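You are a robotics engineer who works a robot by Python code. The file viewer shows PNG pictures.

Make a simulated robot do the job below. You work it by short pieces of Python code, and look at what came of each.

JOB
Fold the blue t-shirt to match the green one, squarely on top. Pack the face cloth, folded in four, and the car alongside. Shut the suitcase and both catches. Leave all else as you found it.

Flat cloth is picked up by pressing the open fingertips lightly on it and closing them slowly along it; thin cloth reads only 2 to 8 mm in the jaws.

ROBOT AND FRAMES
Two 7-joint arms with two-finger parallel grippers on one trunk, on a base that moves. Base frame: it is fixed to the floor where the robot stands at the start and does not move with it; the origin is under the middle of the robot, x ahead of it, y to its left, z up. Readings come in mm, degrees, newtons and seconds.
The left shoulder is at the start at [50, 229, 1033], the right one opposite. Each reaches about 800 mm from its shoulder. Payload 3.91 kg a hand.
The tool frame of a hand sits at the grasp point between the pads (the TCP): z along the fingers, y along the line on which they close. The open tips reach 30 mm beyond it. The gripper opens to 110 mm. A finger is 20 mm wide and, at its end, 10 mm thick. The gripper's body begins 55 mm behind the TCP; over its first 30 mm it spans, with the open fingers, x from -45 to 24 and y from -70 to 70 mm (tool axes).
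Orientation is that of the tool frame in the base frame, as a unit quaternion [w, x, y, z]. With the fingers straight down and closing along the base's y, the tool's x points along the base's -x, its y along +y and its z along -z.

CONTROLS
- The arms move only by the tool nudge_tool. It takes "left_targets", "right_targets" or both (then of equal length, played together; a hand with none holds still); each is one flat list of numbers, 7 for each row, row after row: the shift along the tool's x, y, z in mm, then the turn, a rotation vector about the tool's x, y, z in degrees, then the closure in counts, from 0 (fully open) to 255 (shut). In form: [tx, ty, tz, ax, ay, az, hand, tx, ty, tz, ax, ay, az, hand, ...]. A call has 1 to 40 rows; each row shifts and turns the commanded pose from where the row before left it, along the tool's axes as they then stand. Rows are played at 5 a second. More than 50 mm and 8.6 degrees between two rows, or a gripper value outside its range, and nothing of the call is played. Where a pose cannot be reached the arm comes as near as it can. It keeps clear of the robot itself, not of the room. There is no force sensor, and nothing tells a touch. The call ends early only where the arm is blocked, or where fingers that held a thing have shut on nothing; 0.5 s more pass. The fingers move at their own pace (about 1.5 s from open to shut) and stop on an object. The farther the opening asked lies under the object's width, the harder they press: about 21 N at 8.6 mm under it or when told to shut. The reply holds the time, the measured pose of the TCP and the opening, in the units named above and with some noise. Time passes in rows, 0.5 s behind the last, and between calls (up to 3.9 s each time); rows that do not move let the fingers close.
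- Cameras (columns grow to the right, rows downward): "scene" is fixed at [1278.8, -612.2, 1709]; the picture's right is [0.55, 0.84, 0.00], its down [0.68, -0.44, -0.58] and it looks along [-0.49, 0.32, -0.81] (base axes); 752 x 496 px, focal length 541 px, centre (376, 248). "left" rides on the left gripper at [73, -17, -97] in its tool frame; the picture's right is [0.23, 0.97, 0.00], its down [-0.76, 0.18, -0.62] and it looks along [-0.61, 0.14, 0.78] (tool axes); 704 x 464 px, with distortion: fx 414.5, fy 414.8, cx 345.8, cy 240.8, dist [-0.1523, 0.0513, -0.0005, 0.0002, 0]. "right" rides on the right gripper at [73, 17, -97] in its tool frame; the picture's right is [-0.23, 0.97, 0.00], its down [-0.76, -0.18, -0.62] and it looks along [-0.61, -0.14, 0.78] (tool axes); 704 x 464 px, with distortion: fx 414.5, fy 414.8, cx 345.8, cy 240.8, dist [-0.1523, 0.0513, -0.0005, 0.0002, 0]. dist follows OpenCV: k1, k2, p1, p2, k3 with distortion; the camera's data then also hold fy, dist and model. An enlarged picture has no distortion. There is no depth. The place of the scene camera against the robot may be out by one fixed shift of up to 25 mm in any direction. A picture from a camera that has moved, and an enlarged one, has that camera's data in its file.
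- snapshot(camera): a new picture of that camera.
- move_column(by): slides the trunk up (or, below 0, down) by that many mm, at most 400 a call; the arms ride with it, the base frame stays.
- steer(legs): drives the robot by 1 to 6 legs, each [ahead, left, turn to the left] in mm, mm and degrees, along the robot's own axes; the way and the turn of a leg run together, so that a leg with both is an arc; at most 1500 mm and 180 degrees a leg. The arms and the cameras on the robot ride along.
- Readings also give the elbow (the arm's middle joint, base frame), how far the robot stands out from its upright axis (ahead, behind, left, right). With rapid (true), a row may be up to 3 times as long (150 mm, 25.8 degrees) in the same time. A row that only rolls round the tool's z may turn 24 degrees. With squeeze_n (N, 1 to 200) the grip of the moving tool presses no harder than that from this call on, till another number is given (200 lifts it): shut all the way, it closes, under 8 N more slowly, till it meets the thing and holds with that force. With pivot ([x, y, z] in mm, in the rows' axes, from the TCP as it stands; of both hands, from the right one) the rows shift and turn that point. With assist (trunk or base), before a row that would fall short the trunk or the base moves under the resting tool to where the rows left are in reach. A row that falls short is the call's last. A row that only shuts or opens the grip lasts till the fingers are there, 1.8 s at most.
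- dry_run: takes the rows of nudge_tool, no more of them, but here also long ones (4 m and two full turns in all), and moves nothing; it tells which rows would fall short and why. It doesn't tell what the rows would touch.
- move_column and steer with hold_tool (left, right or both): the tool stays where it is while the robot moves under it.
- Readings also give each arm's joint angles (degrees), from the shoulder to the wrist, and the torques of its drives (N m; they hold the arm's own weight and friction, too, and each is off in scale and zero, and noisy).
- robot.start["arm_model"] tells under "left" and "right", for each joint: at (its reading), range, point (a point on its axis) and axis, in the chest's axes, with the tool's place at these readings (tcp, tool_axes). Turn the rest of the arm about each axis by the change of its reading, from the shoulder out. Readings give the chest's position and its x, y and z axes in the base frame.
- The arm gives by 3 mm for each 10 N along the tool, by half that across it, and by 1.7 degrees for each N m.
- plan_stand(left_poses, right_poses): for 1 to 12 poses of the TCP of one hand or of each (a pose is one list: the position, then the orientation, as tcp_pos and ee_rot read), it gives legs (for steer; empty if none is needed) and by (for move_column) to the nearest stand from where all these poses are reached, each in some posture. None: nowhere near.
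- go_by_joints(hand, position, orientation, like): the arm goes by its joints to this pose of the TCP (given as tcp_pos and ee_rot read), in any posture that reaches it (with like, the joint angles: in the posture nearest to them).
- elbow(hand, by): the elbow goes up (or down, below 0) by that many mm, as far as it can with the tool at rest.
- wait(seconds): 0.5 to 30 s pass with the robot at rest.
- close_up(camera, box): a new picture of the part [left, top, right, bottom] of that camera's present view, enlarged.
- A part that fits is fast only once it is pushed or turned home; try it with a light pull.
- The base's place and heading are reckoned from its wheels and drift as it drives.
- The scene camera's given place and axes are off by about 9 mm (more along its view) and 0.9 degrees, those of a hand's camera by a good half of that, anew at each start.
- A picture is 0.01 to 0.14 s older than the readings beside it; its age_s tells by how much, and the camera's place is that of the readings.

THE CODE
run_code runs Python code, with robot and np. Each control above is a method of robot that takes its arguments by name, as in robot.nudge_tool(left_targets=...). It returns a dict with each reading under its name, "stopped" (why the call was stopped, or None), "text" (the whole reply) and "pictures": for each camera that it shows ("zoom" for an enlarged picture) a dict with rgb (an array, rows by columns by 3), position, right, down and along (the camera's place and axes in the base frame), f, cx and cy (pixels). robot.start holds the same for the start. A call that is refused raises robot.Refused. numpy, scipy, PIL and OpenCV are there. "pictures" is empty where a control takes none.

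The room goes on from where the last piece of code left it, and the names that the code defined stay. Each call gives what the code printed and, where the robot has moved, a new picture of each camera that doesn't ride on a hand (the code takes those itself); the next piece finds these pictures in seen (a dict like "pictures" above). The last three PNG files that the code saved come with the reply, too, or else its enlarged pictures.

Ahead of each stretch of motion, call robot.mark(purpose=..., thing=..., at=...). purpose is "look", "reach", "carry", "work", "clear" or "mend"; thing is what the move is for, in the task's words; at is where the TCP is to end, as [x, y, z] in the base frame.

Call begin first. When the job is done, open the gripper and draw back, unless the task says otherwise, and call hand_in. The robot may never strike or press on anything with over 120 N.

Request:
begin()

```text
The code runs in /workdir/runs/start0.
t: 0.0
left_tcp_pos: [446.7, 268.2, 922.3]
left_ee_rot: [0.0, 0.001, 1.0, 0.0]
left_finger_gap: 110.2
left_joint angles: [102.2, 56.5, -91.2, 104.2, 98.8, -97.0, 48.0]
left_joint torques: [9.36, -1.46, 4.62, -1.49, 0.0, -0.03, -0.03]
left_elbow: [234.1, 476.0, 1073.0]
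right_tcp_pos: [388.6, -144.8, 990.2]
right_ee_rot: [0.001, -0.001, 1.0, 0.002]
right_finger_gap: 110.2
right_joint angles: [113.6, 41.6, -90.2, 111.1, -67.9, 97.6, -109.0]
right_joint torques: [12.08, -0.71, 4.26, -2.19, 0.02, -0.08, 0.03]
right_elbow: [275.2, -420.1, 1130.9]
trunk travel left (down, up): [-253.0, 250.0]
robot x, y, heading: [-3.1, 0.2, 0.1]
stands out: [500.0, 300.0, 540.0, 480.0]
chest position: [0.1, -0.0, 1033.2]
chest axes: [[1.0, 0.0, 0.0], [0.0, 1.0, 0.0], [0.0, 0.0, 1.0]]
at 0 s; pictures: scene
```

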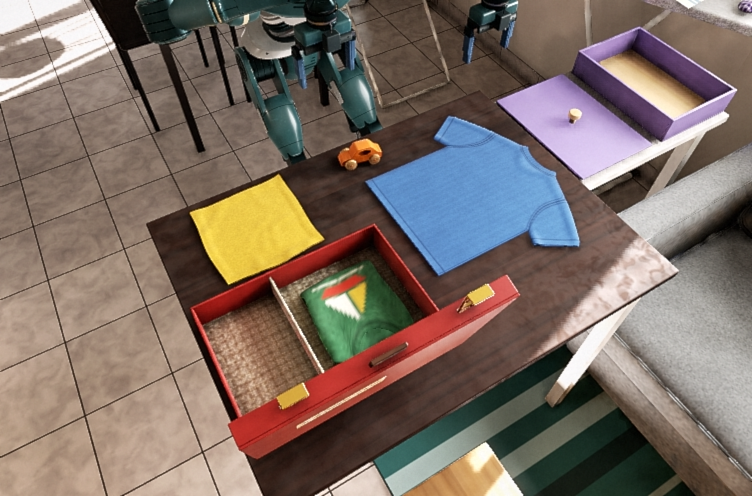

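```python
import numpy as np, cv2
from PIL import Image
print(robot.start.keys())
for k,v in robot.start.items():
    if k not in('pictures','text'): print(k,v)
P={}
for c in ['scene','left','right']:
    r=robot.snapshot(camera=c)
    p=r['pictures'][c]; P[c]=p
    print({k:v for k,v in p.items() if k!='rgb'})
    Image.fromarray(p['rgb']).resize((p['rgb'].shape[1]*2,p['rgb'].shape[0]*2),Image.LANCZOS).save(c+'.png')
```

```text
dict_keys(['stopped', 'text', 't', 'left_tcp_pos', 'left_ee_rot', 'left_finger_gap', 'left_joint angles', 'left_joint torques', 'left_elbow', 'right_tcp_pos', 'right_ee_rot', 'right_finger_gap', 'right_joint angles', 'right_joint torques', 'right_elbow', 'trunk travel left (down, up)', 'robot x, y, heading', 'stands out', 'chest position', 'chest axes', 'pictures', 'arm_model'])
stopped None
t 0.0
left_tcp_pos [446.7, 268.2, 922.3]
left_ee_rot [0.0, 0.001, 1.0, 0.0]
left_finger_gap 110.2
left_joint angles [102.2, 56.5, -91.2, 104.2, 98.8, -97.0, 48.0]
left_joint torques [9.36, -1.46, 4.62, -1.49, 0.0, -0.03, -0.03]
left_elbow [234.1, 476.0, 1073.0]
right_tcp_pos [388.6, -144.8, 990.2]
right_ee_rot [0.001, -0.001, 1.0, 0.002]
right_finger_gap 110.2
right_joint angles [113.6, 41.6, -90.2, 111.1, -67.9, 97.6, -109.0]
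right_joint torques [12.08, -0.71, 4.26, -2.19, 0.02, -0.08, 0.03]
right_elbow [275.2, -420.1, 1130.9]
trunk travel left (down, up) [-253.0, 250.0]
robot x, y, heading [-3.1, 0.2, 0.1]
stands out [500.0, 300.0, 540.0, 480.0]
chest position [0.1, -0.0, 1033.2]
chest axes [[1.0, 0.0, 0.0], [0.0, 1.0, 0.0], [0.0, 0.0, 1.0]]
arm_model {'left': {'at': [102.22, 56.5, -91.22, 104.17, 98.77, -97.03, 48.04], 'range': [[-66.0, 170.0], [-23.0, 147.0], [-147.0, 147.0], [2.0, 144.0], [-164.0, 164.0], [-115.0, 115.0], [-172.0, 172.0]], 'point': [[50.0, 164.6, 0.0], [50.0, 229.0, 0.0], [100.2, 306.6, 10.9], [233.6, 476.5, 39.3], [311.7, 419.0, 54.1], [446.8, 268.2, 79.0], [446.8, 268.2, 24.0]], 'axis': [[0.0, -1.0, 0.0], [-0.2116, 0.0, 0.9774], [-0.5395, -0.8339, -0.1168], [0.1942, 0.0118, -0.9809], [-0.6623, 0.7392, -0.1223], [-0.7447, -0.6673, 0.0], [0.0001, -0.0001, 1.0]], 'slides': [False, False, False, False, False, False, False], 'tcp': [446.8, 268.2, -111.0], 'tool_axes': [[-1.0, 0.0016, 0.0001], [0.0016, 1.0, 0.0001], [-0.0001, 0.0001, -1.0]]}, 'right': {'at': [113.59, 41.56, -90.16, 111.15, -67.87, 97.65, -109.03], 'range': [[-66.0, 170.0], [-23.0, 147.0], [-147.0, 147.0], [2.0, 144.0], [-164.0, 164.0], [-115.0, 115.0], [-172.0, 172.0]], 'point': [[50.0, -164.6, 0.0], [50.0, -229.0, 0.0], [113.8, -290.7, 27.8], [274.7, -419.7, 98.1], [322.7, -336.7, 118.7], [388.1, -145.5, 146.7], [388.3, -145.3, 91.8]], 'axis': [[0.0, -1.0, 0.0], [0.4002, 0.0, -0.9164], [0.6857, -0.6634, 0.2994], [-0.3985, 0.0021, 0.9172], [0.3207, 0.9372, 0.1373], [-0.9461, 0.3239, -0.0011], [0.0024, 0.0036, -1.0]], 'slides': [False, False, False, False, False, False, False], 'tcp': [388.6, -144.8, -43.2], 'tool_axes': [[-1.0, -0.0022, -0.0024], [-0.0022, 1.0, 0.0036], [0.0024, 0.0036, -1.0]]}}
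{'position': array([1278.8, -612.2, 1709. ]), 'right': array([0.546 , 0.8378, 0.    ]), 'down': array([ 0.6803, -0.4434, -0.5836]), 'along': array([-0.4889,  0.3187, -0.8121]), 'f': 541.2, 'cx': 376.0, 'cy': 248.0, 'age_s': 0.076}
{'position': array([ 373.6,  251.4, 1019.9]), 'right': array([-2.259e-01,  9.741e-01, -6.000e-04]), 'down': array([0.7618, 0.1771, 0.6232]), 'along': array([ 0.6072,  0.1404, -0.782 ]), 'f': 414.5, 'cx': 345.8, 'cy': 240.8, 'fy': 414.8, 'dist': array([-0.1523,  0.0513, -0.0005,  0.0002,  0.    ]), 'model': 'radial', 'age_s': 0.022}
{'position': array([ 314.2, -127.7, 1087.3]), 'right': array([0.2246, 0.9744, 0.0034]), 'down': array([ 0.7605, -0.1776,  0.6246]), 'along': array([ 0.6093, -0.1377, -0.7809]), 'f': 414.5, 'cx': 345.8, 'cy': 240.8, 'fy': 414.8, 'dist': array([-0.1523,  0.0513, -0.0005,  0.0002,  0.    ]), 'model': 'radial', 'age_s': 0.017}
at 0 s; pictures: scene.png, left.png, right.png
```

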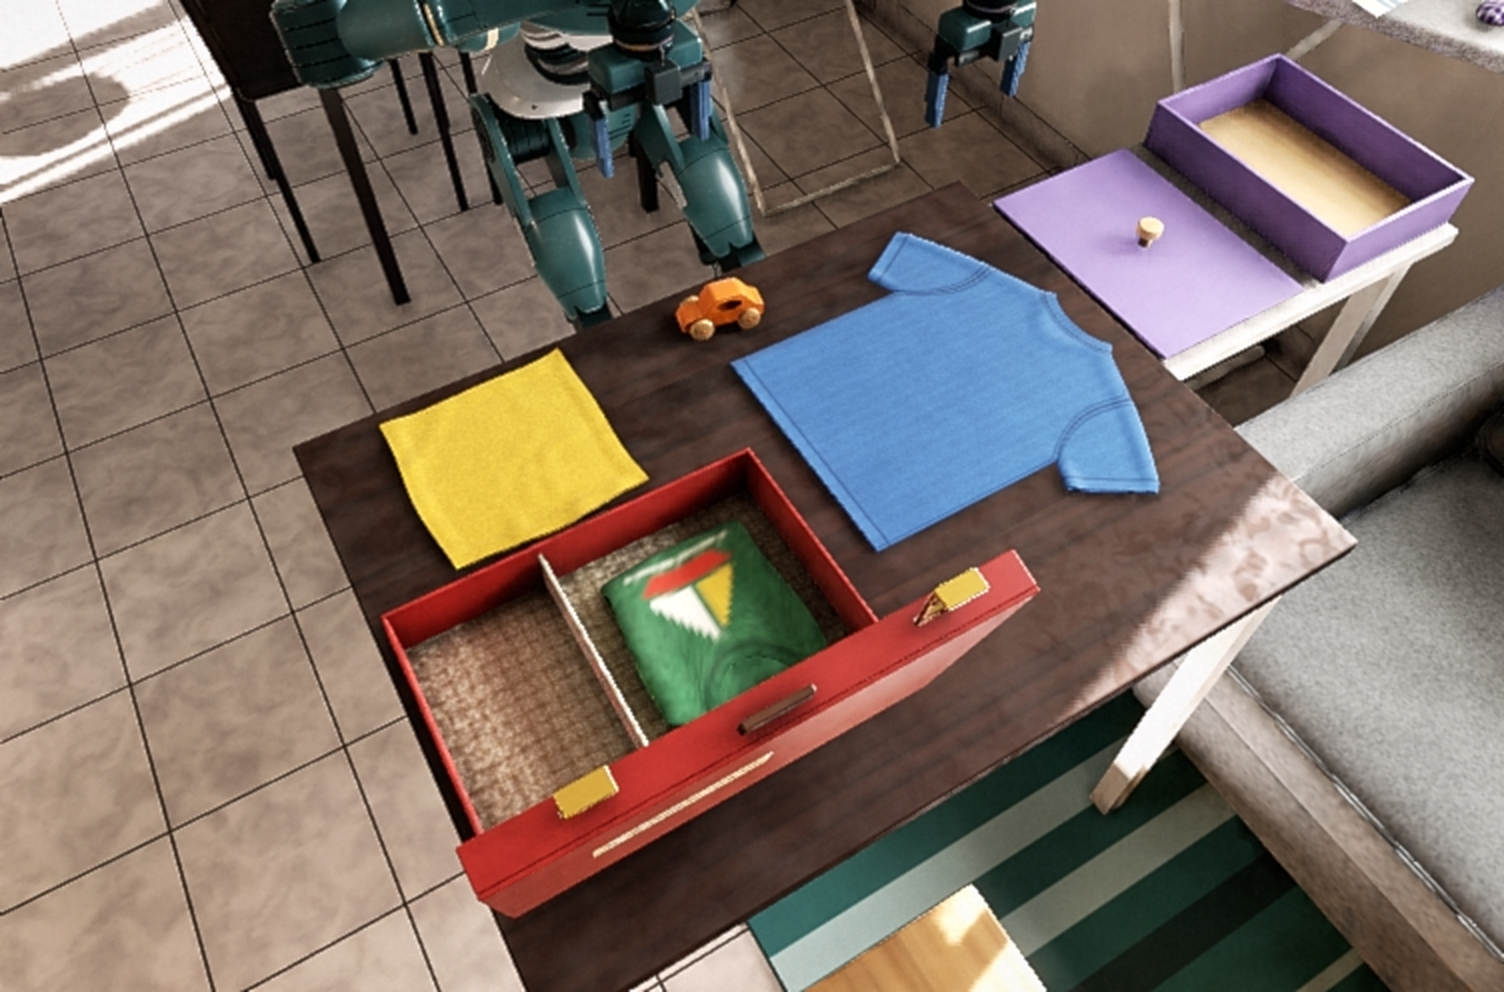

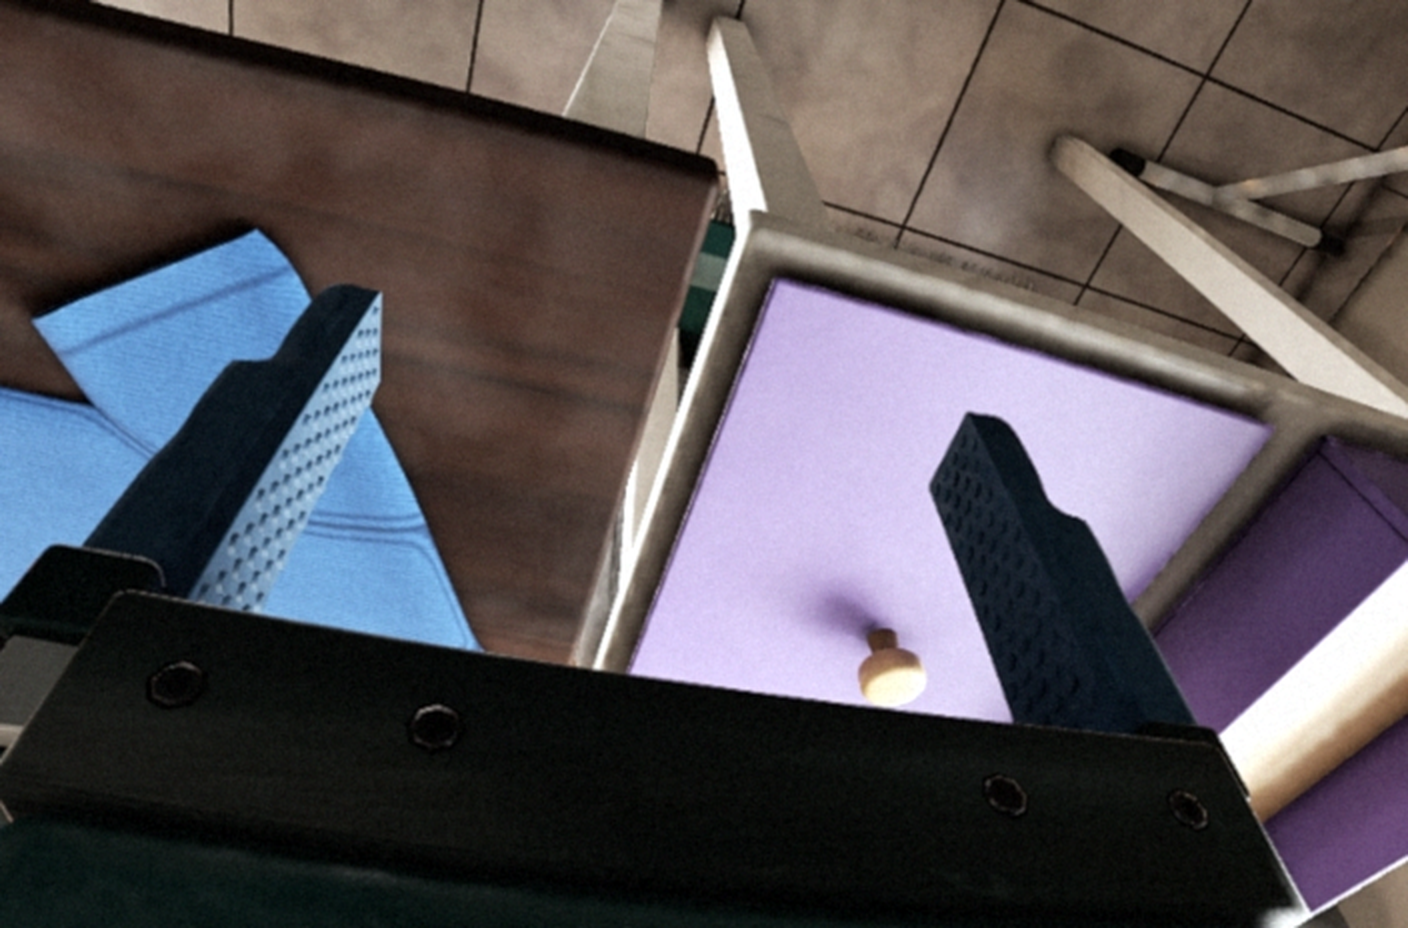

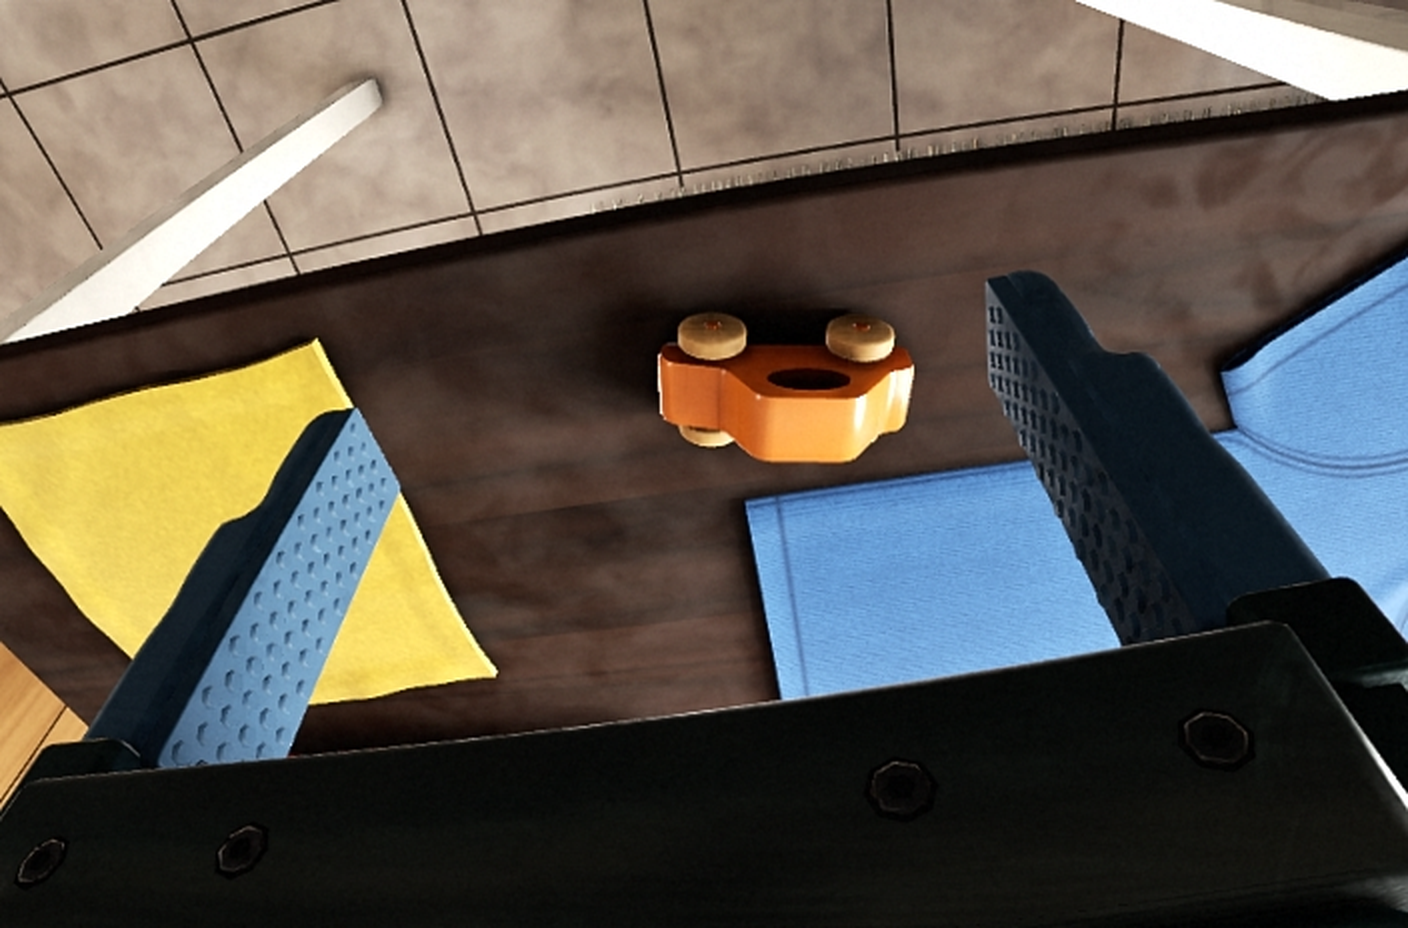

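```python
Z={}
def cu(name,cam,box):
    r=robot.close_up(camera=cam,box=box)
    p=r['pictures']['zoom']; Z[name]=p
    Image.fromarray(p['rgb']).save(name+'.png')
    print(name,p['rgb'].shape,{k:v for k,v in p.items() if k!='rgb'})
    return p
cu('green','scene',[270,235,450,385])
cu('latchL','scene',[430,255,530,335])
cu('latchR','scene',[220,365,340,465])
```

```text
green (496, 752, 3) {'position': array([1278.8, -612.2, 1709. ]), 'right': array([0.546 , 0.8378, 0.    ]), 'down': array([ 0.6803, -0.4434, -0.5836]), 'along': array([-0.4889,  0.3187, -0.8121]), 'f': 1789.7, 'cx': 428.9, 'cy': 43.0, 'age_s': 0.076}
latchL (496, 752, 3) {'position': array([1278.8, -612.2, 1709. ]), 'right': array([0.546 , 0.8378, 0.    ]), 'down': array([ 0.6803, -0.4434, -0.5836]), 'along': array([-0.4889,  0.3187, -0.8121]), 'f': 3355.7, 'cx': -268.8, 'cy': -43.4, 'age_s': 0.076}
latchR (496, 752, 3) {'position': array([1278.8, -612.2, 1709. ]), 'right': array([0.546 , 0.8378, 0.    ]), 'down': array([ 0.6803, -0.4434, -0.5836]), 'along': array([-0.4889,  0.3187, -0.8121]), 'f': 2684.6, 'cx': 852.2, 'cy': -580.3, 'age_s': 0.076}
at 0 s; pictures: green.png, latchL.png, latchR.png
```

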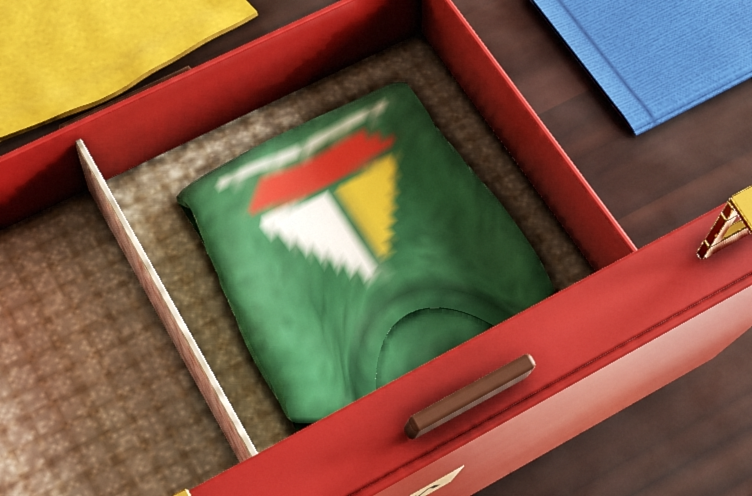

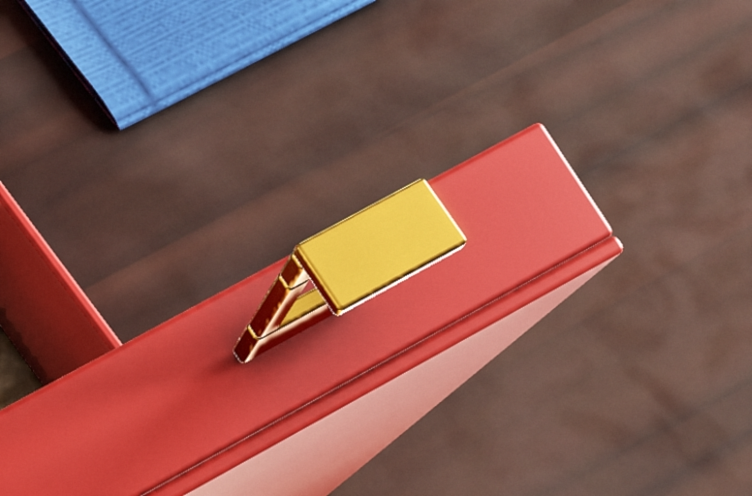

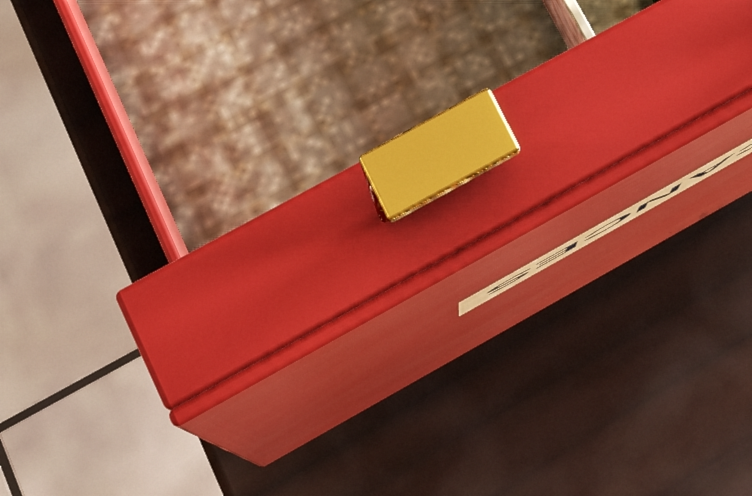

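```python
def ray(p,u,v):
    if 'dist' in p and p.get('dist') is not None:
        K=np.array([[p['f'],0,p['cx']],[0,p.get('fy',p['f']),p['cy']],[0,0,1.]])
        x,y=cv2.undistortPointsIter(np.array([[[u,v]]],float),K,np.array(p['dist'],float),None,None,(3,50,1e-9))[0,0]
    else:
        x,y=(u-p['cx'])/p['f'],(v-p['cy'])/p['f']
    d=np.array(p['along'])+x*np.array(p['right'])+y*np.array(p['down'])
    return np.array(p['position'],float),d/np.linalg.norm(d)
def onz(p,u,v,z):
    o,d=ray(p,u,v); return o+d*(z-o[2])/d[2]
def tri(*rs):
    A=np.zeros((3,3));b=np.zeros(3)
    for o,d in rs:
        M=np.eye(3)-np.outer(d,d);A+=M;b+=M@o
    X=np.linalg.solve(A,b)
    return X,[round(float(np.linalg.norm(np.cross(X-o,d))),1) for o,d in rs]
def proj(p,X):
    X=np.atleast_2d(np.array(X,float))-p['position']
    z=X@p['along'];x=X@p['right']/z;y=X@p['down']/z
    if p.get('dist') is not None:
        k1,k2,p1,p2,k3=p['dist'];r2=x*x+y*y;g=1+k1*r2+k2*r2*r2+k3*r2**3
        x,y=x*g+2*p1*x*y+p2*(r2+2*x*x),y*g+p1*(r2+2*y*y)+2*p2*x*y
    return np.stack([p['f']*x+p['cx'],p.get('fy',p['f'])*y+p['cy']],-1)
np.set_printoptions(precision=1,suppress=True,linewidth=160)
h=lambda u,v:((u+.5)/2-.5,(v+.5)/2-.5)
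cor={'hemN':dict(scene=(731,363),right=(746,501)),
'yNL':dict(scene=(558,349),right=(317,339)),
'yFL':dict(scene=(648,480),right=(497,673)),
'slvNb':dict(scene=(868,276),right=(1222,371),left=(33,320)),
'slvNt':dict(scene=(899,233),left=(256,229)),
'pur1':dict(scene=(993,203),left=(776,278)),
'pur2':dict(scene=(1125,149),left=(1273,427)),
'tab':dict(scene=(960,181),left=(716,172)),
'pit':dict(scene=(893,293),right=(1216,433),left=(92,405))}
for k,c in cor.items():
    print(k,tri(*[ray(P[n],*h(*uv)) for n,uv in c.items()]))
print(tri(ray(P['right'],*h(1222,371)),ray(P['left'],*h(33,320))))
cu('blue','scene',[355,105,595,285])
cu('yellow','scene',[175,160,340,295])
cu('car','scene',[325,125,400,180])
```

```text
hemN (array([ 557.5, -163.8,  792.7]), [6.6, 6.6])
yNL (array([ 432.9, -320.9,  791.3]), [7.1, 7.1])
yFL (array([ 652.2, -326.4,  791.8]), [7.5, 7.5])
slvNb (array([531.7,  56.1, 791.8]), [10.6, 4.7, 8.0])
slvNt (array([484.4, 136.9, 786.3]), [7.5, 7.5])
pur1 (array([479.2, 300.7, 760.9]), [5.6, 5.6])
pur2 (array([493. , 520.6, 763.1]), [1.1, 1.1])
tab (array([441.6, 270.2, 784.3]), [5.7, 5.7])
pit (array([569.1,  64.8, 787. ]), [9.5, 5.1, 8.6])
(array([537.5,  61.5, 788.7]), [1.5, 1.5])
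blue (496, 752, 3) {'position': array([1278.8, -612.2, 1709. ]), 'right': array([0.5, 0.8, 0. ]), 'down': array([ 0.7, -0.4, -0.6]), 'along': array([-0.5,  0.3, -0.8]), 'f': 1491.4, 'cx': 103.2, 'cy': 394.0, 'age_s': 0.076}
yellow (496, 752, 3) {'position': array([1278.8, -612.2, 1709. ]), 'right': array([0.5, 0.8, 0. ]), 'down': array([ 0.7, -0.4, -0.6]), 'along': array([-0.5,  0.3, -0.8]), 'f': 1988.6, 'cx': 811.4, 'cy': 323.3, 'age_s': 0.076}
car (496, 752, 3) {'position': array([1278.8, -612.2, 1709. ]), 'right': array([0.5, 0.8, 0. ]), 'down': array([ 0.7, -0.4, -0.6]), 'along': array([-0.5,  0.3, -0.8]), 'f': 4881.1, 'cx': 497.7, 'cy': 1109.2, 'age_s': 0.076}
at 0 s; pictures: blue.png, yellow.png, car.png
```

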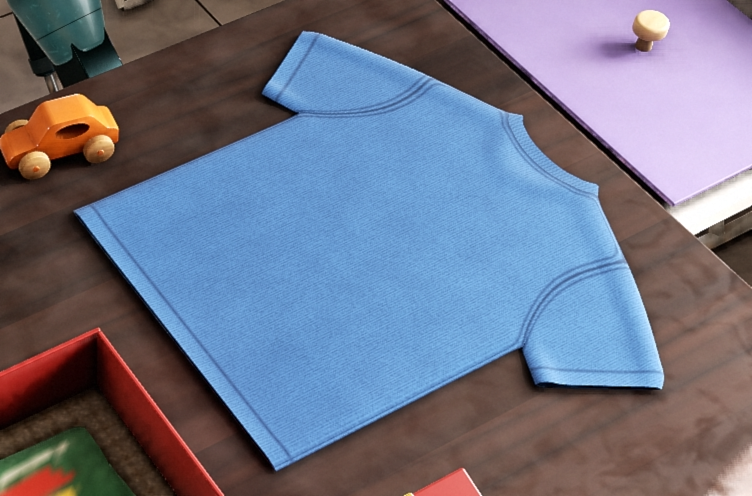

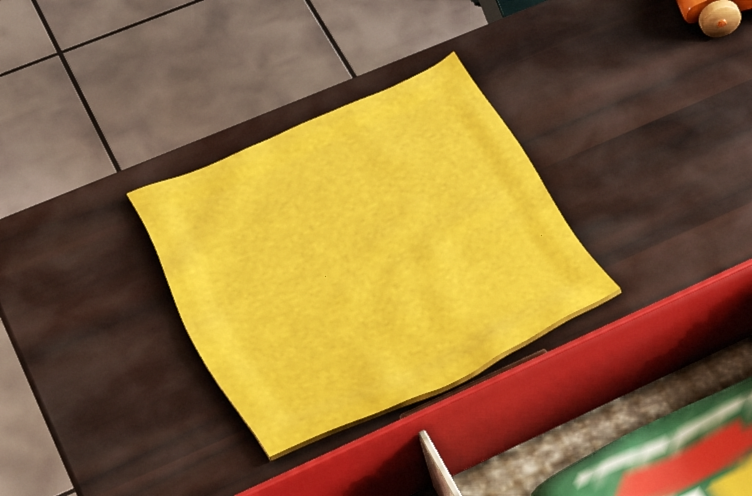

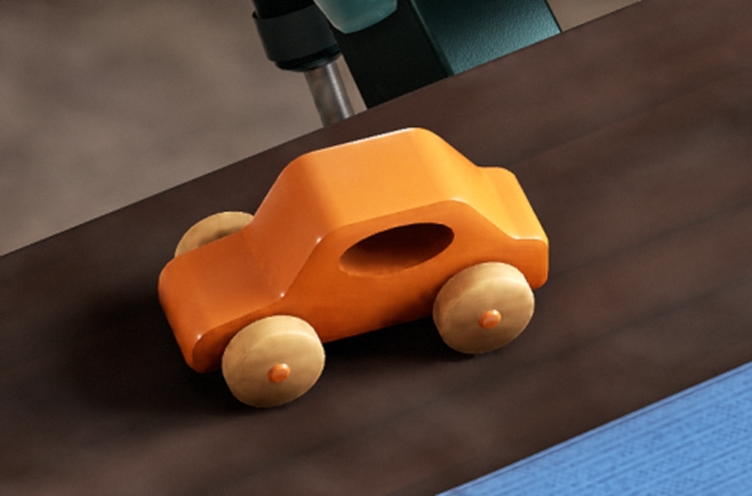

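```python
from scipy.spatial.transform import Rotation as Rot
def q2R(q): return Rot.from_quat([q[1],q[2],q[3],q[0]]).as_matrix()
S=robot.start
for hd in ['left','right']:
    R=q2R(S[hd+'_ee_rot']);t=np.array(S[hd+'_tcp_pos'])
    pts=np.array([[10,-55.1,30],[-10,-55.1,30],[10,55.1,30],[-10,55.1,30]])@R.T+t
    print(hd,(proj(P[hd],pts)+.5)*2-.5)
    print('scene',proj(P['scene'],pts))
cu('gl','scene',[450,0,540,70])
cu('gr','scene',[280,20,380,95])
cu('case','scene',[180,210,540,470])
```

```text
left [[381.2 250.2]
 [379.6 353.1]
 [997.4 380.1]
 [953.3 464.7]]
scene [[469.7  61. ]
 [474.8  65.2]
 [503.7  46.6]
 [509.   50.5]]
right [[ 386.   385.9]
 [ 430.   469.9]
 [1000.8  258. ]
 [1002.3  360.1]]
scene [[309.1  83.8]
 [313.6  88.7]
 [352.1  66.5]
 [356.8  71.1]]
gl (496, 752, 3) {'position': array([1278.8, -612.2, 1709. ]), 'right': array([0.5, 0.8, 0. ]), 'down': array([ 0.7, -0.4, -0.6]), 'along': array([-0.5,  0.3, -0.8]), 'f': 3835.1, 'cx': -467.2, 'cy': 1757.3, 'age_s': 0.076}
gr (496, 752, 3) {'position': array([1278.8, -612.2, 1709. ]), 'right': array([0.5, 0.8, 0. ]), 'down': array([ 0.7, -0.4, -0.6]), 'along': array([-0.5,  0.3, -0.8]), 'f': 3579.5, 'cx': 680.2, 'cy': 1507.8, 'age_s': 0.076}
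case (496, 752, 3) {'position': array([1278.8, -612.2, 1709. ]), 'right': array([0.5, 0.8, 0. ]), 'down': array([ 0.7, -0.4, -0.6]), 'along': array([-0.5,  0.3, -0.8]), 'f': 1032.5, 'cx': 406.5, 'cy': 72.5, 'age_s': 0.076}
at 0 s; pictures: gl.png, gr.png, case.png
```

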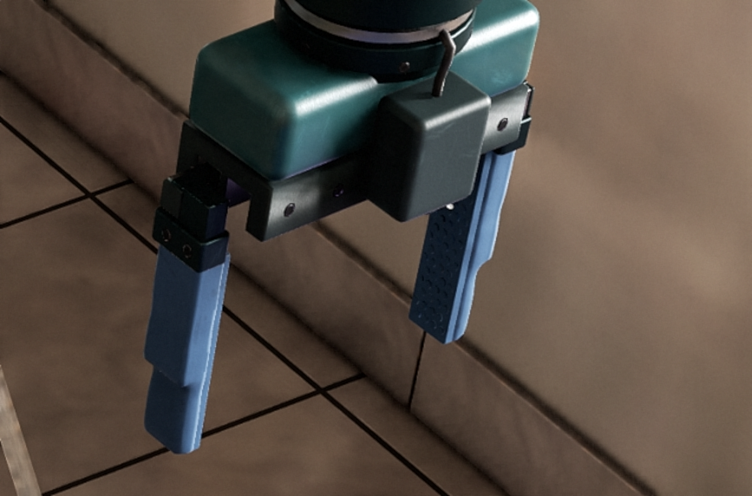

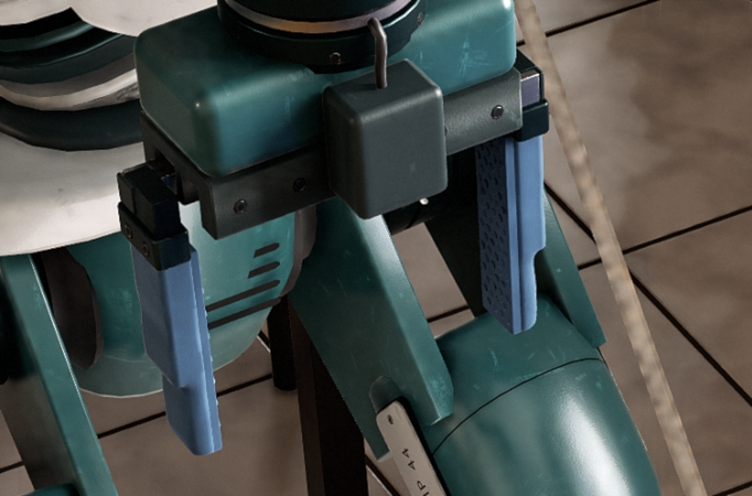

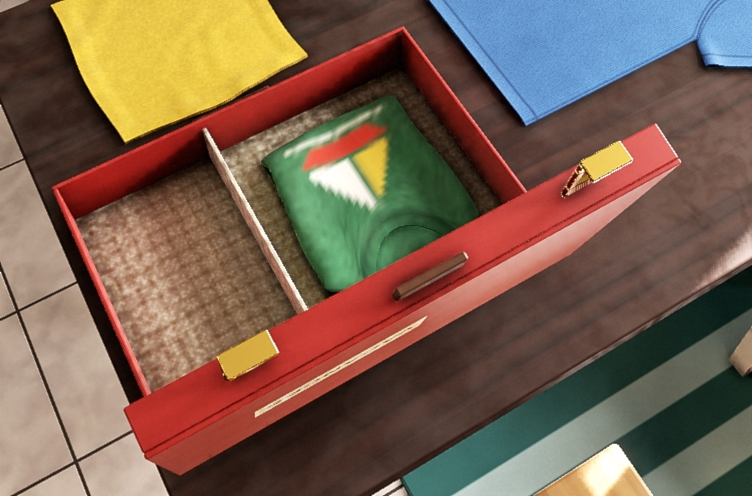

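```python
def crop(p,box,s,name,pts=None,grid=None):
    l,t,r,b=box
    im=Image.fromarray(p['rgb']).crop(box).resize(((r-l)*s,(b-t)*s),Image.BICUBIC)
    a=np.array(im)
    if pts is not None:
        for u,v in pts: cv2.drawMarker(a,(int(round((u-l+.5)*s-.5)),int(round((v-t+.5)*s-.5))),(255,0,255),cv2.MARKER_CROSS,12,1)
    if name: Image.fromarray(a).save(name)
    return a
def tiles(lst,name,s=8,w=20,ncol=4,gam=0.7):
    T=[]
    for p,(u,v) in lst:
        u0,v0=int(round(u)),int(round(v))
        a=crop(p,(u0-w,v0-w,u0+w,v0+w),s,None)
        a=(255*(a/255.)**gam).astype(np.uint8)
        cv2.drawMarker(a,(int(round((u-u0+w+.5)*s-.5)),int(round((v-v0+w+.5)*s-.5))),(255,0,255),cv2.MARKER_CROSS,14,1)
        cv2.putText(a,'%d'%len(T),(3,14),0,.5,(0,255,0),1)
        T.append(a)
    while len(T)%ncol:T.append(np.zeros_like(T[0]))
    Image.fromarray(np.vstack([np.hstack(T[i:i+ncol]) for i in range(0,len(T),ncol)])).save(name)
fl=[h(381,292),h(380,380),h(968,413),h(930,487)]
fr=[h(356,408),h(400,488),h(987,279),h(989,385)]
tiles([(P['left'],x) for x in fl]+[(P['right'],x) for x in fr],'t1.png')
L=[]
for k,c in cor.items():
    for n,uv in c.items(): L.append((P[n],h(*uv)))
tiles(L,'t2.png',s=8,w=14,ncol=7)
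```

```text
at 0 s; pictures: t1.png, t2.png
```

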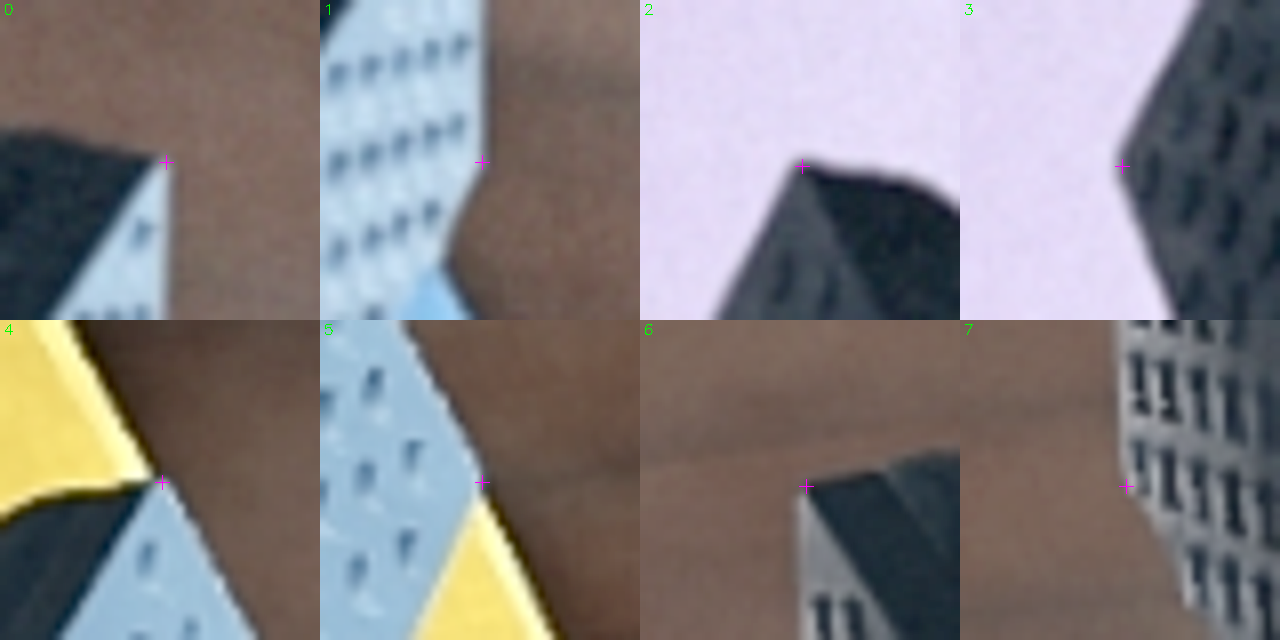

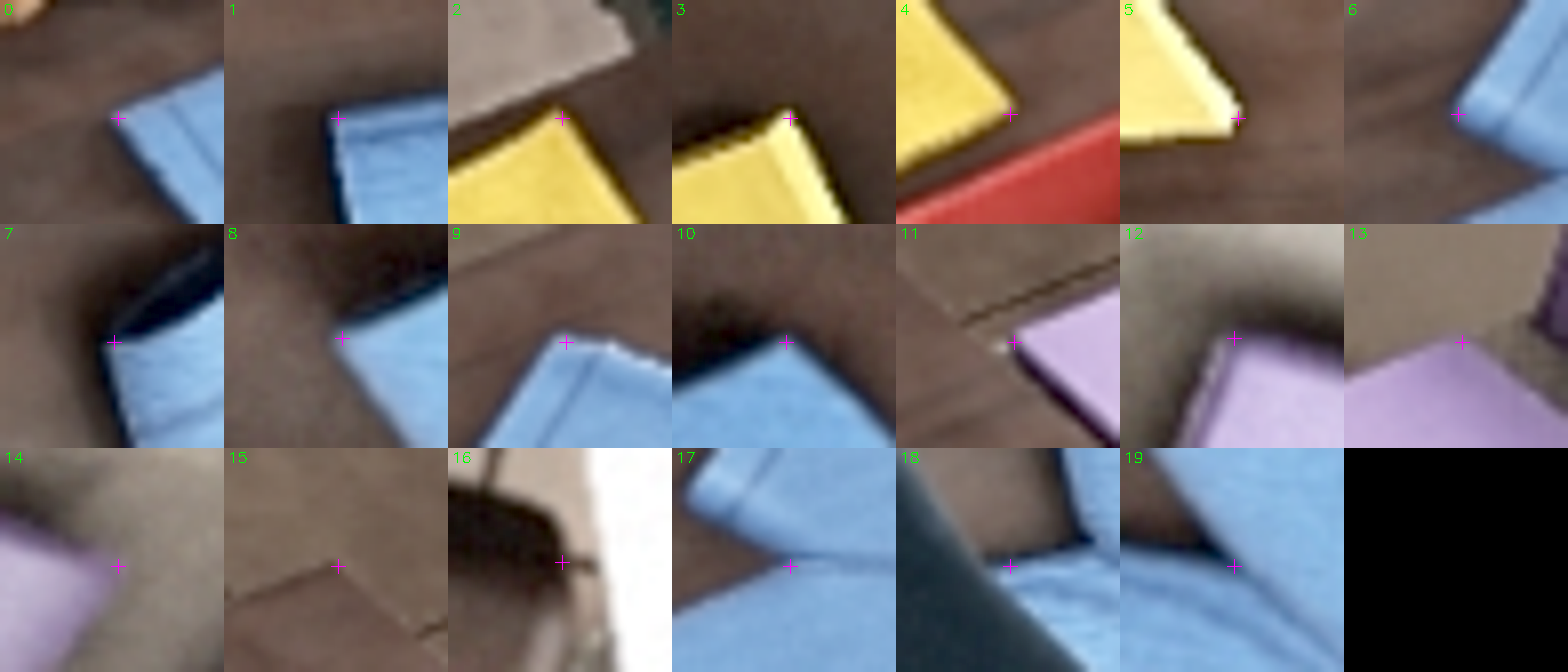

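```python
from scipy.optimize import least_squares
# views: picture + camera name + tool pose
def mkview(p,cam,rd=None):
    v=dict(p); v['cam']=cam
    if cam!='scene':
        v['R']=q2R(rd[cam+'_ee_rot']); v['t']=np.array(rd[cam+'_tcp_pos'],float); v['gap']=rd[cam+'_finger_gap']
    return v
V={'s0':mkview(P['scene'],'scene'),'l0':mkview(P['left'],'left',S),'r0':mkview(P['right'],'right',S)}
for k in Z: V[k]=mkview(Z[k],'scene')
CAL={'scene':np.zeros(6),'left':np.zeros(6),'right':np.zeros(6)}
def cv_(v,cal=None):
    cal=CAL if cal is None else cal
    c=cal[v['cam']];w=dict(v)
    A=np.stack([v['right'],v['down'],v['along']],1)
    U,_,Vt=np.linalg.svd(A);A=U@Vt
    A2=A@Rot.from_rotvec(np.radians(c[3:])).as_matrix()
    w['position']=np.array(v['position'])+A@c[:3]
    w['right'],w['down'],w['along']=A2.T
    return w
OBS=[] # (pointname, view, u, v, sigma)
nm={'scene':'s0','left':'l0','right':'r0'}
cor['pit']['right']=(1238,429);cor['pit']['scene']=(893,291);cor['pit']['left']=(92,403)
cor['slvNb']['right']=(1220,372);cor['slvNb']['left']=(31,319)
cor['hemN']['scene']=(730,363);cor['hemN']['right']=(744,501)
cor['yNL']=dict(scene=(558,348),right=(316,339))
cor['yFL']=dict(scene=(648,480),right=(495,677))
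cor['pur2']['left']=(1272,427)
for k,c in cor.items():
    for n,uv in c.items(): OBS.append((k,nm[n],*h(*uv),1.0 if n=='scene' else 1.5))
FO=[] # finger obs: (view, hand, sx, sy, u,v,sig)
for vw,hd,f in(('l0','left',fl),('r0','right',fr)):
    for (sx,sy),uv in zip([(1,-1),(-1,-1),(1,1),(-1,1)],f): FO.append((vw,hd,sx,sy,*uv,1.0))
FS=[('gl','left',1,1,409,318),('gl','left',-1,1,445,343),('gl','left',-1,-1,199,447),('gr','right',1,1,483,306),('gr','right',-1,1,513,335),('gr','right',-1,-1,221,449)]
FS=[(a,hd,sx,sy,u,v,q2R(S[hd+'_ee_rot']),np.array(S[hd+'_tcp_pos']),110.2) for a,hd,sx,sy,u,v in FS]
PLANE={'hemN':3,'yNL':3,'yFL':3,'tab':0,'slvNb':5,'slvNt':5,'pit':4}
def BA(verbose=True):
    global CAL,PT,ZT
    names=sorted({o[0] for o in OBS})
    X0=[tri(*[ray(cv_(V[o[1]]),o[2],o[3]) for o in OBS if o[0]==n])[0] for n in names]
    x0=np.r_[np.zeros(18),30,10,0,785,np.ravel(X0)]
    def res(x):
        cal={'scene':x[:6],'left':x[6:12],'right':x[12:18]};tz,tw,dg,zt=x[18:22];X=dict(zip(names,x[22:].reshape(-1,3)))
        W={k:cv_(V[k],cal) for k in {o[1] for o in OBS}|{o[0] for o in FO}|{o[0] for o in FS}}
        r=[x[:3]/13,x[3:6]/.55,x[6:9]/3.2,x[9:12]/.33,x[12:15]/3.2,x[15:18]/.33,[(tz-30)/2,(tw-10)/.7,dg/.7]]
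        for n,vw,u,v,s in OBS:
            d=np.linalg.norm(X[n]-W[vw]['position'])
            s2=np.hypot(s,(1.5*W[vw]['f']/d) if V[vw]['cam']!='scene' else 0)
            r.append((proj(W[vw],X[n])[0]-[u,v])/s2)
        for vw,hd,sx,sy,u,v,s in FO:
            Xf=V[vw]['t']+V[vw]['R']@[sx*tw,sy*(V[vw]['gap']/2+dg),tz]
            r.append((proj(W[vw],Xf)[0]-[u,v])/s)
        for vw,hd,sx,sy,u,v,R,t,g in FS:
            Xf=t+R@[sx*tw,sy*(g/2+dg),tz]
            r.append((proj(W[vw],Xf)[0]-[u,v])/(3.0*W[vw]['f']/np.linalg.norm(Xf-W[vw]['position'])))
        for n,hh in PLANE.items():
            if n in X: r.append([(X[n][2]-zt-hh)/1.5])
        return np.concatenate([np.ravel(a) for a in r])
    o=least_squares(res,x0,loss='soft_l1',f_scale=2)
    x=o.x;CAL={'scene':x[:6],'left':x[6:12],'right':x[12:18]};PT=dict(zip(names,x[22:].reshape(-1,3)));ZT=x[21]
    cov=np.linalg.inv(o.jac.T@o.jac)
    with np.printoptions(precision=2):
        print(CAL,x[18:22],'sd zt',cov[21,21]**.5,'cost',o.cost)
        if verbose: print(np.round(o.fun,1)); print(PT)
BA()
```

```text
{'scene': array([19.86, -4.93,  8.83, -0.16, -0.23, -0.2 ]), 'left': array([ 2.25, -4.5 , -7.81, -0.16,  0.18, -0.14]), 'right': array([ 4.97, -2.27,  4.25,  0.62, -0.27, -0.43])} [ 28.87   9.5   -0.2  782.63] sd zt 2.4462182066828713 cost 19.42469097572924
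[ 1.5 -0.4  0.7 -0.3 -0.4 -0.4  0.7 -1.4 -2.4 -0.5  0.5 -0.4  1.6 -0.7  1.3  1.9 -0.8 -1.3 -0.6 -0.7 -0.3  0.2  0.  -0.2 -0.1  0.5  0.8 -0.2 -0.5  0.4  0.3
 -0.3 -0.5  0.1  0.4 -0.  -0.3  0.   0.  -0.2 -0.9 -0.1  0.4  0.1 -0.  -0.  -0.  -0.6  0.7  0.5  0.4 -0.5 -1.3 -0.1  0.6  0.4 -0.6 -0.6 -0.5 -0.   0.4  0.1
 -0.8 -0.1  0.7  0.4 -0.5 -0.3  0.1 -0.   0.   0.2  0.7 -0.   1.   0.2 -1.9  0.2  0.5  0.1  0.8  0.2  0.7 -0.4 -0.7 -0.4 -0.7 -0.1 -0.4  0.1  0.5  0.4 -0.6
  0.3 -0.6 -0.1]
{'hemN': array([ 558.02, -155.32,  785.72]), 'pit': array([564.78,  73.18, 786.55]), 'pur1': array([479.02, 308.88, 753.64]), 'pur2': array([490.84, 536.53, 752.44]), 'slvNb': array([530.94,  59.6 , 788.07]), 'slvNt': array([484.08, 141.79, 786.76]), 'tab': array([439.91, 276.44, 781.67]), 'yFL': array([ 653.08, -316.69,  786.17]), 'yNL': array([ 433.53, -310.95,  786.44])}
at 0 s; pictures: none, as the robot has not moved
```

```python
def ortho(v,z,xr,yr,s=1.5,name=None,grid=50):
    # picture: up=+x, left=+y
    w=cv_(v)
    xs=np.arange(xr[1],xr[0],-1/s);ys=np.arange(yr[1],yr[0],-1/s)
    X,Y=np.meshgrid(xs,ys,indexing='ij')
    uv=proj(w,np.stack([X.ravel(),Y.ravel(),np.full(X.size,z)],1)).reshape(*X.shape,2).astype(np.float32)
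    a=cv2.remap(np.ascontiguousarray(w['rgb']),uv[...,0],uv[...,1],cv2.INTER_CUBIC)
    if grid:
        b=a.copy()
        for x in range(int(np.ceil(xr[0]/grid))*grid,int(xr[1]),grid):
            r=int((xr[1]-x)*s);cv2.line(b,(0,r),(a.shape[1],r),(255,255,255),1);cv2.putText(a,str(x),(2,r-2),0,.42,(255,255,255),1);cv2.putText(b,str(x),(2,r-2),0,.42,(255,255,255),1)
        for y in range(int(np.ceil(yr[0]/grid))*grid,int(yr[1]),grid):
            c=int((yr[1]-y)*s);cv2.line(b,(c,0),(c,a.shape[0]),(255,255,255),1);cv2.putText(a,str(y),(c+2,12),0,.42,(255,255,255),1);cv2.putText(b,str(y),(c+2,12),0,.42,(255,255,255),1)
        a=cv2.addWeighted(a,.72,b,.28,0)
    if name: Image.fromarray(a).save(name)
    return a
ortho(V['s0'],786,(350,1200),(-650,350),1.4,'o.png')
B=cv_(V['blue'])
for n,uv in dict(hemN=(74,211),hemF=(275,470),pitN=(299,113),pitF=(523,347),sNb=(262,93),sNt=(304,31),sFb=(535,383),sFt=(663,388),shN=(436,79),shF=(626,262),nkN=(522,115),nkF=(598,185)).items(): print(n,onz(B,*uv,786.5))
Yw=cv_(V['yellow'])
for uv in [(454,52),(127,193),(270,457),(621,291)]: print(onz(Yw,*uv,786))
C=cv_(V['case'])
for z in (840,850,860,870):
    print(z,[onz(C,*uv,z) for uv in [(403,27),(53,187),(205,129),(527,191),(149,394),(307,310)]])
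print('floor',[onz(C,*uv,789) for uv in [(404,68),(76,220)]])
G=cv_(V['green'])
print('green',[onz(G,*uv,805) for uv in [(402,83),(177,196),(293,422),(555,293),(420,309),(376,385),(495,323)]])
```

```text
hemN [ 560.  -155.4  786.5]
hemF [ 855.3 -167.7  786.5]
pitN [569.1  71.2 786.5]
pitF [868.6  60.9 786.5]
sNb [531.2  58.9 786.5]
sNt [486.3 139.6 786.5]
sFb [899.4  45.2 786.5]
sFt [955.6 123.5 786.5]
shN [600.9 199.7 786.5]
shF [848.8 189.4 786.5]
nkN [676.7 233.1 786.5]
nkF [774.1 230.1 786.5]
[ 431.3 -311.2  786. ]
[ 428.2 -526.9  786. ]
[ 645.3 -530.7  786. ]
[ 651.1 -315.5  786. ]
840 [array([ 710.2, -227.7,  840. ]), array([ 692. , -612.9,  840. ]), array([ 711.6, -461.8,  840. ]), array([ 940.7, -235.5,  840. ]), array([ 924.2, -619.3,  840. ]), array([ 931.3, -470.5,  840. ])]
850 [array([ 716.8, -231.9,  850. ]), array([ 698.8, -612.6,  850. ]), array([ 718.2, -463.3,  850. ]), array([ 944.7, -239.7,  850. ]), array([ 928.3, -618.9,  850. ]), array([ 935.4, -471.9,  850. ])]
860 [array([ 723.4, -236.1,  860. ]), array([ 705.6, -612.4,  860. ]), array([ 724.8, -464.8,  860. ]), array([ 948.6, -243.8,  860. ]), array([ 932.5, -618.6,  860. ]), array([ 939.4, -473.3,  860. ])]
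870 [array([ 730. , -240.3,  870. ]), array([ 712.5, -612.1,  870. ]), array([ 731.4, -466.2,  870. ]), array([ 952.6, -247.9,  870. ]), array([ 936.6, -618.3,  870. ]), array([ 943.5, -474.7,  870. ])]
floor [array([ 724.9, -236.1,  789. ]), array([ 704.8, -609. ,  789. ])]
green [array([ 757.3, -273.2,  805. ]), array([ 753.5, -425.8,  805. ]), array([ 911.6, -440. ,  805. ]), array([ 924.6, -277.3,  805. ]), array([ 891.9, -346.4,  805. ]), array([ 917.5, -391.2,  805. ]), array([ 921.7, -316. ,  805. ])]
at 0 s; pictures: o.png
```

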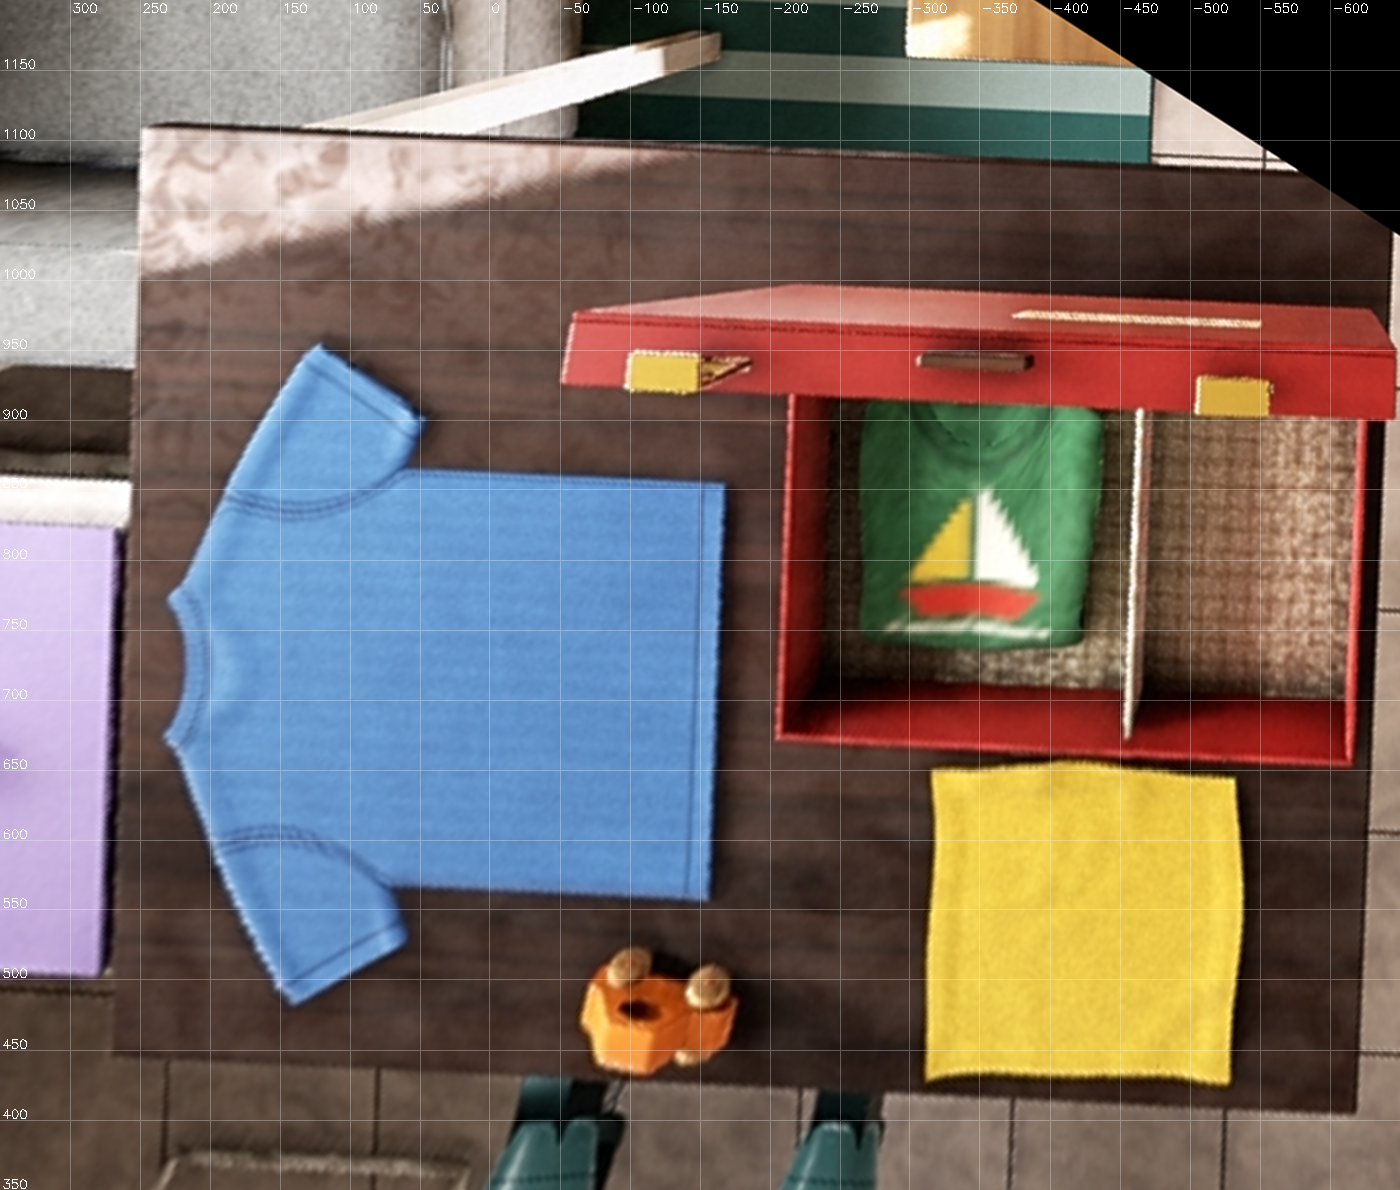

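```python
cu('body','scene',[190,0,430,170])
def R2q(R):
    q=Rot.from_matrix(R).as_quat(); return [float(q[3]),float(q[0]),float(q[1]),float(q[2])]
R0=np.diag([-1.,1,-1])
def ori(yaw=0,tilt=0,tdir=0):
    # yaw: about base z from the home pose (closing along y); tilt: fingers lean so that tips point toward azimuth tdir
    a=np.radians(tdir); ax=np.array([np.sin(a),-np.cos(a),0])
    return Rot.from_rotvec(ax*np.radians(tilt)).as_matrix()@Rot.from_euler('z',yaw,degrees=True).as_matrix()@R0
print(ori(0,30,0)[:,2])
for X in (700,800,860,900,950):
  for t in (0,30):
    try:
        r=robot.plan_stand(left_poses=[[X,100,813]+R2q(ori(0,t))],right_poses=[[X-50,-150,813]+R2q(ori(0,t))])
        print(X,t,r['text'])
    except Exception as e: print(X,t,e)
```

```text
body (496, 752, 3) {'position': array([1278.8, -612.2, 1709. ]), 'right': array([0.5, 0.8, 0. ]), 'down': array([ 0.7, -0.4, -0.6]), 'along': array([-0.5,  0.3, -0.8]), 'f': 1579.2, 'cx': 568.6, 'cy': 723.6, 'age_s': 0.076}
[ 0.5  0.  -0.9]
700 0 legs: [[225.0, 0.0, 0.0]]
by: 0.0
700 30 legs: [[75.0, -75.0, 0.0]]
by: 0.0
800 0 legs: [[225.0, -75.0, 0.0]]
by: 0.0
800 30 legs: [[225.0, 0.0, 0.0]]
by: 0.0
860 0 legs: None
by: None
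860 30 legs: [[225.0, -75.0, 0.0]]
by: 0.0
900 0 legs: None
by: None
900 30 legs: [[225.0, 0.0, 0.0]]
by: 0.0
950 0 legs: None
by: None
950 30 legs: None
by: None
at 0 s; pictures: scene, body.png
```

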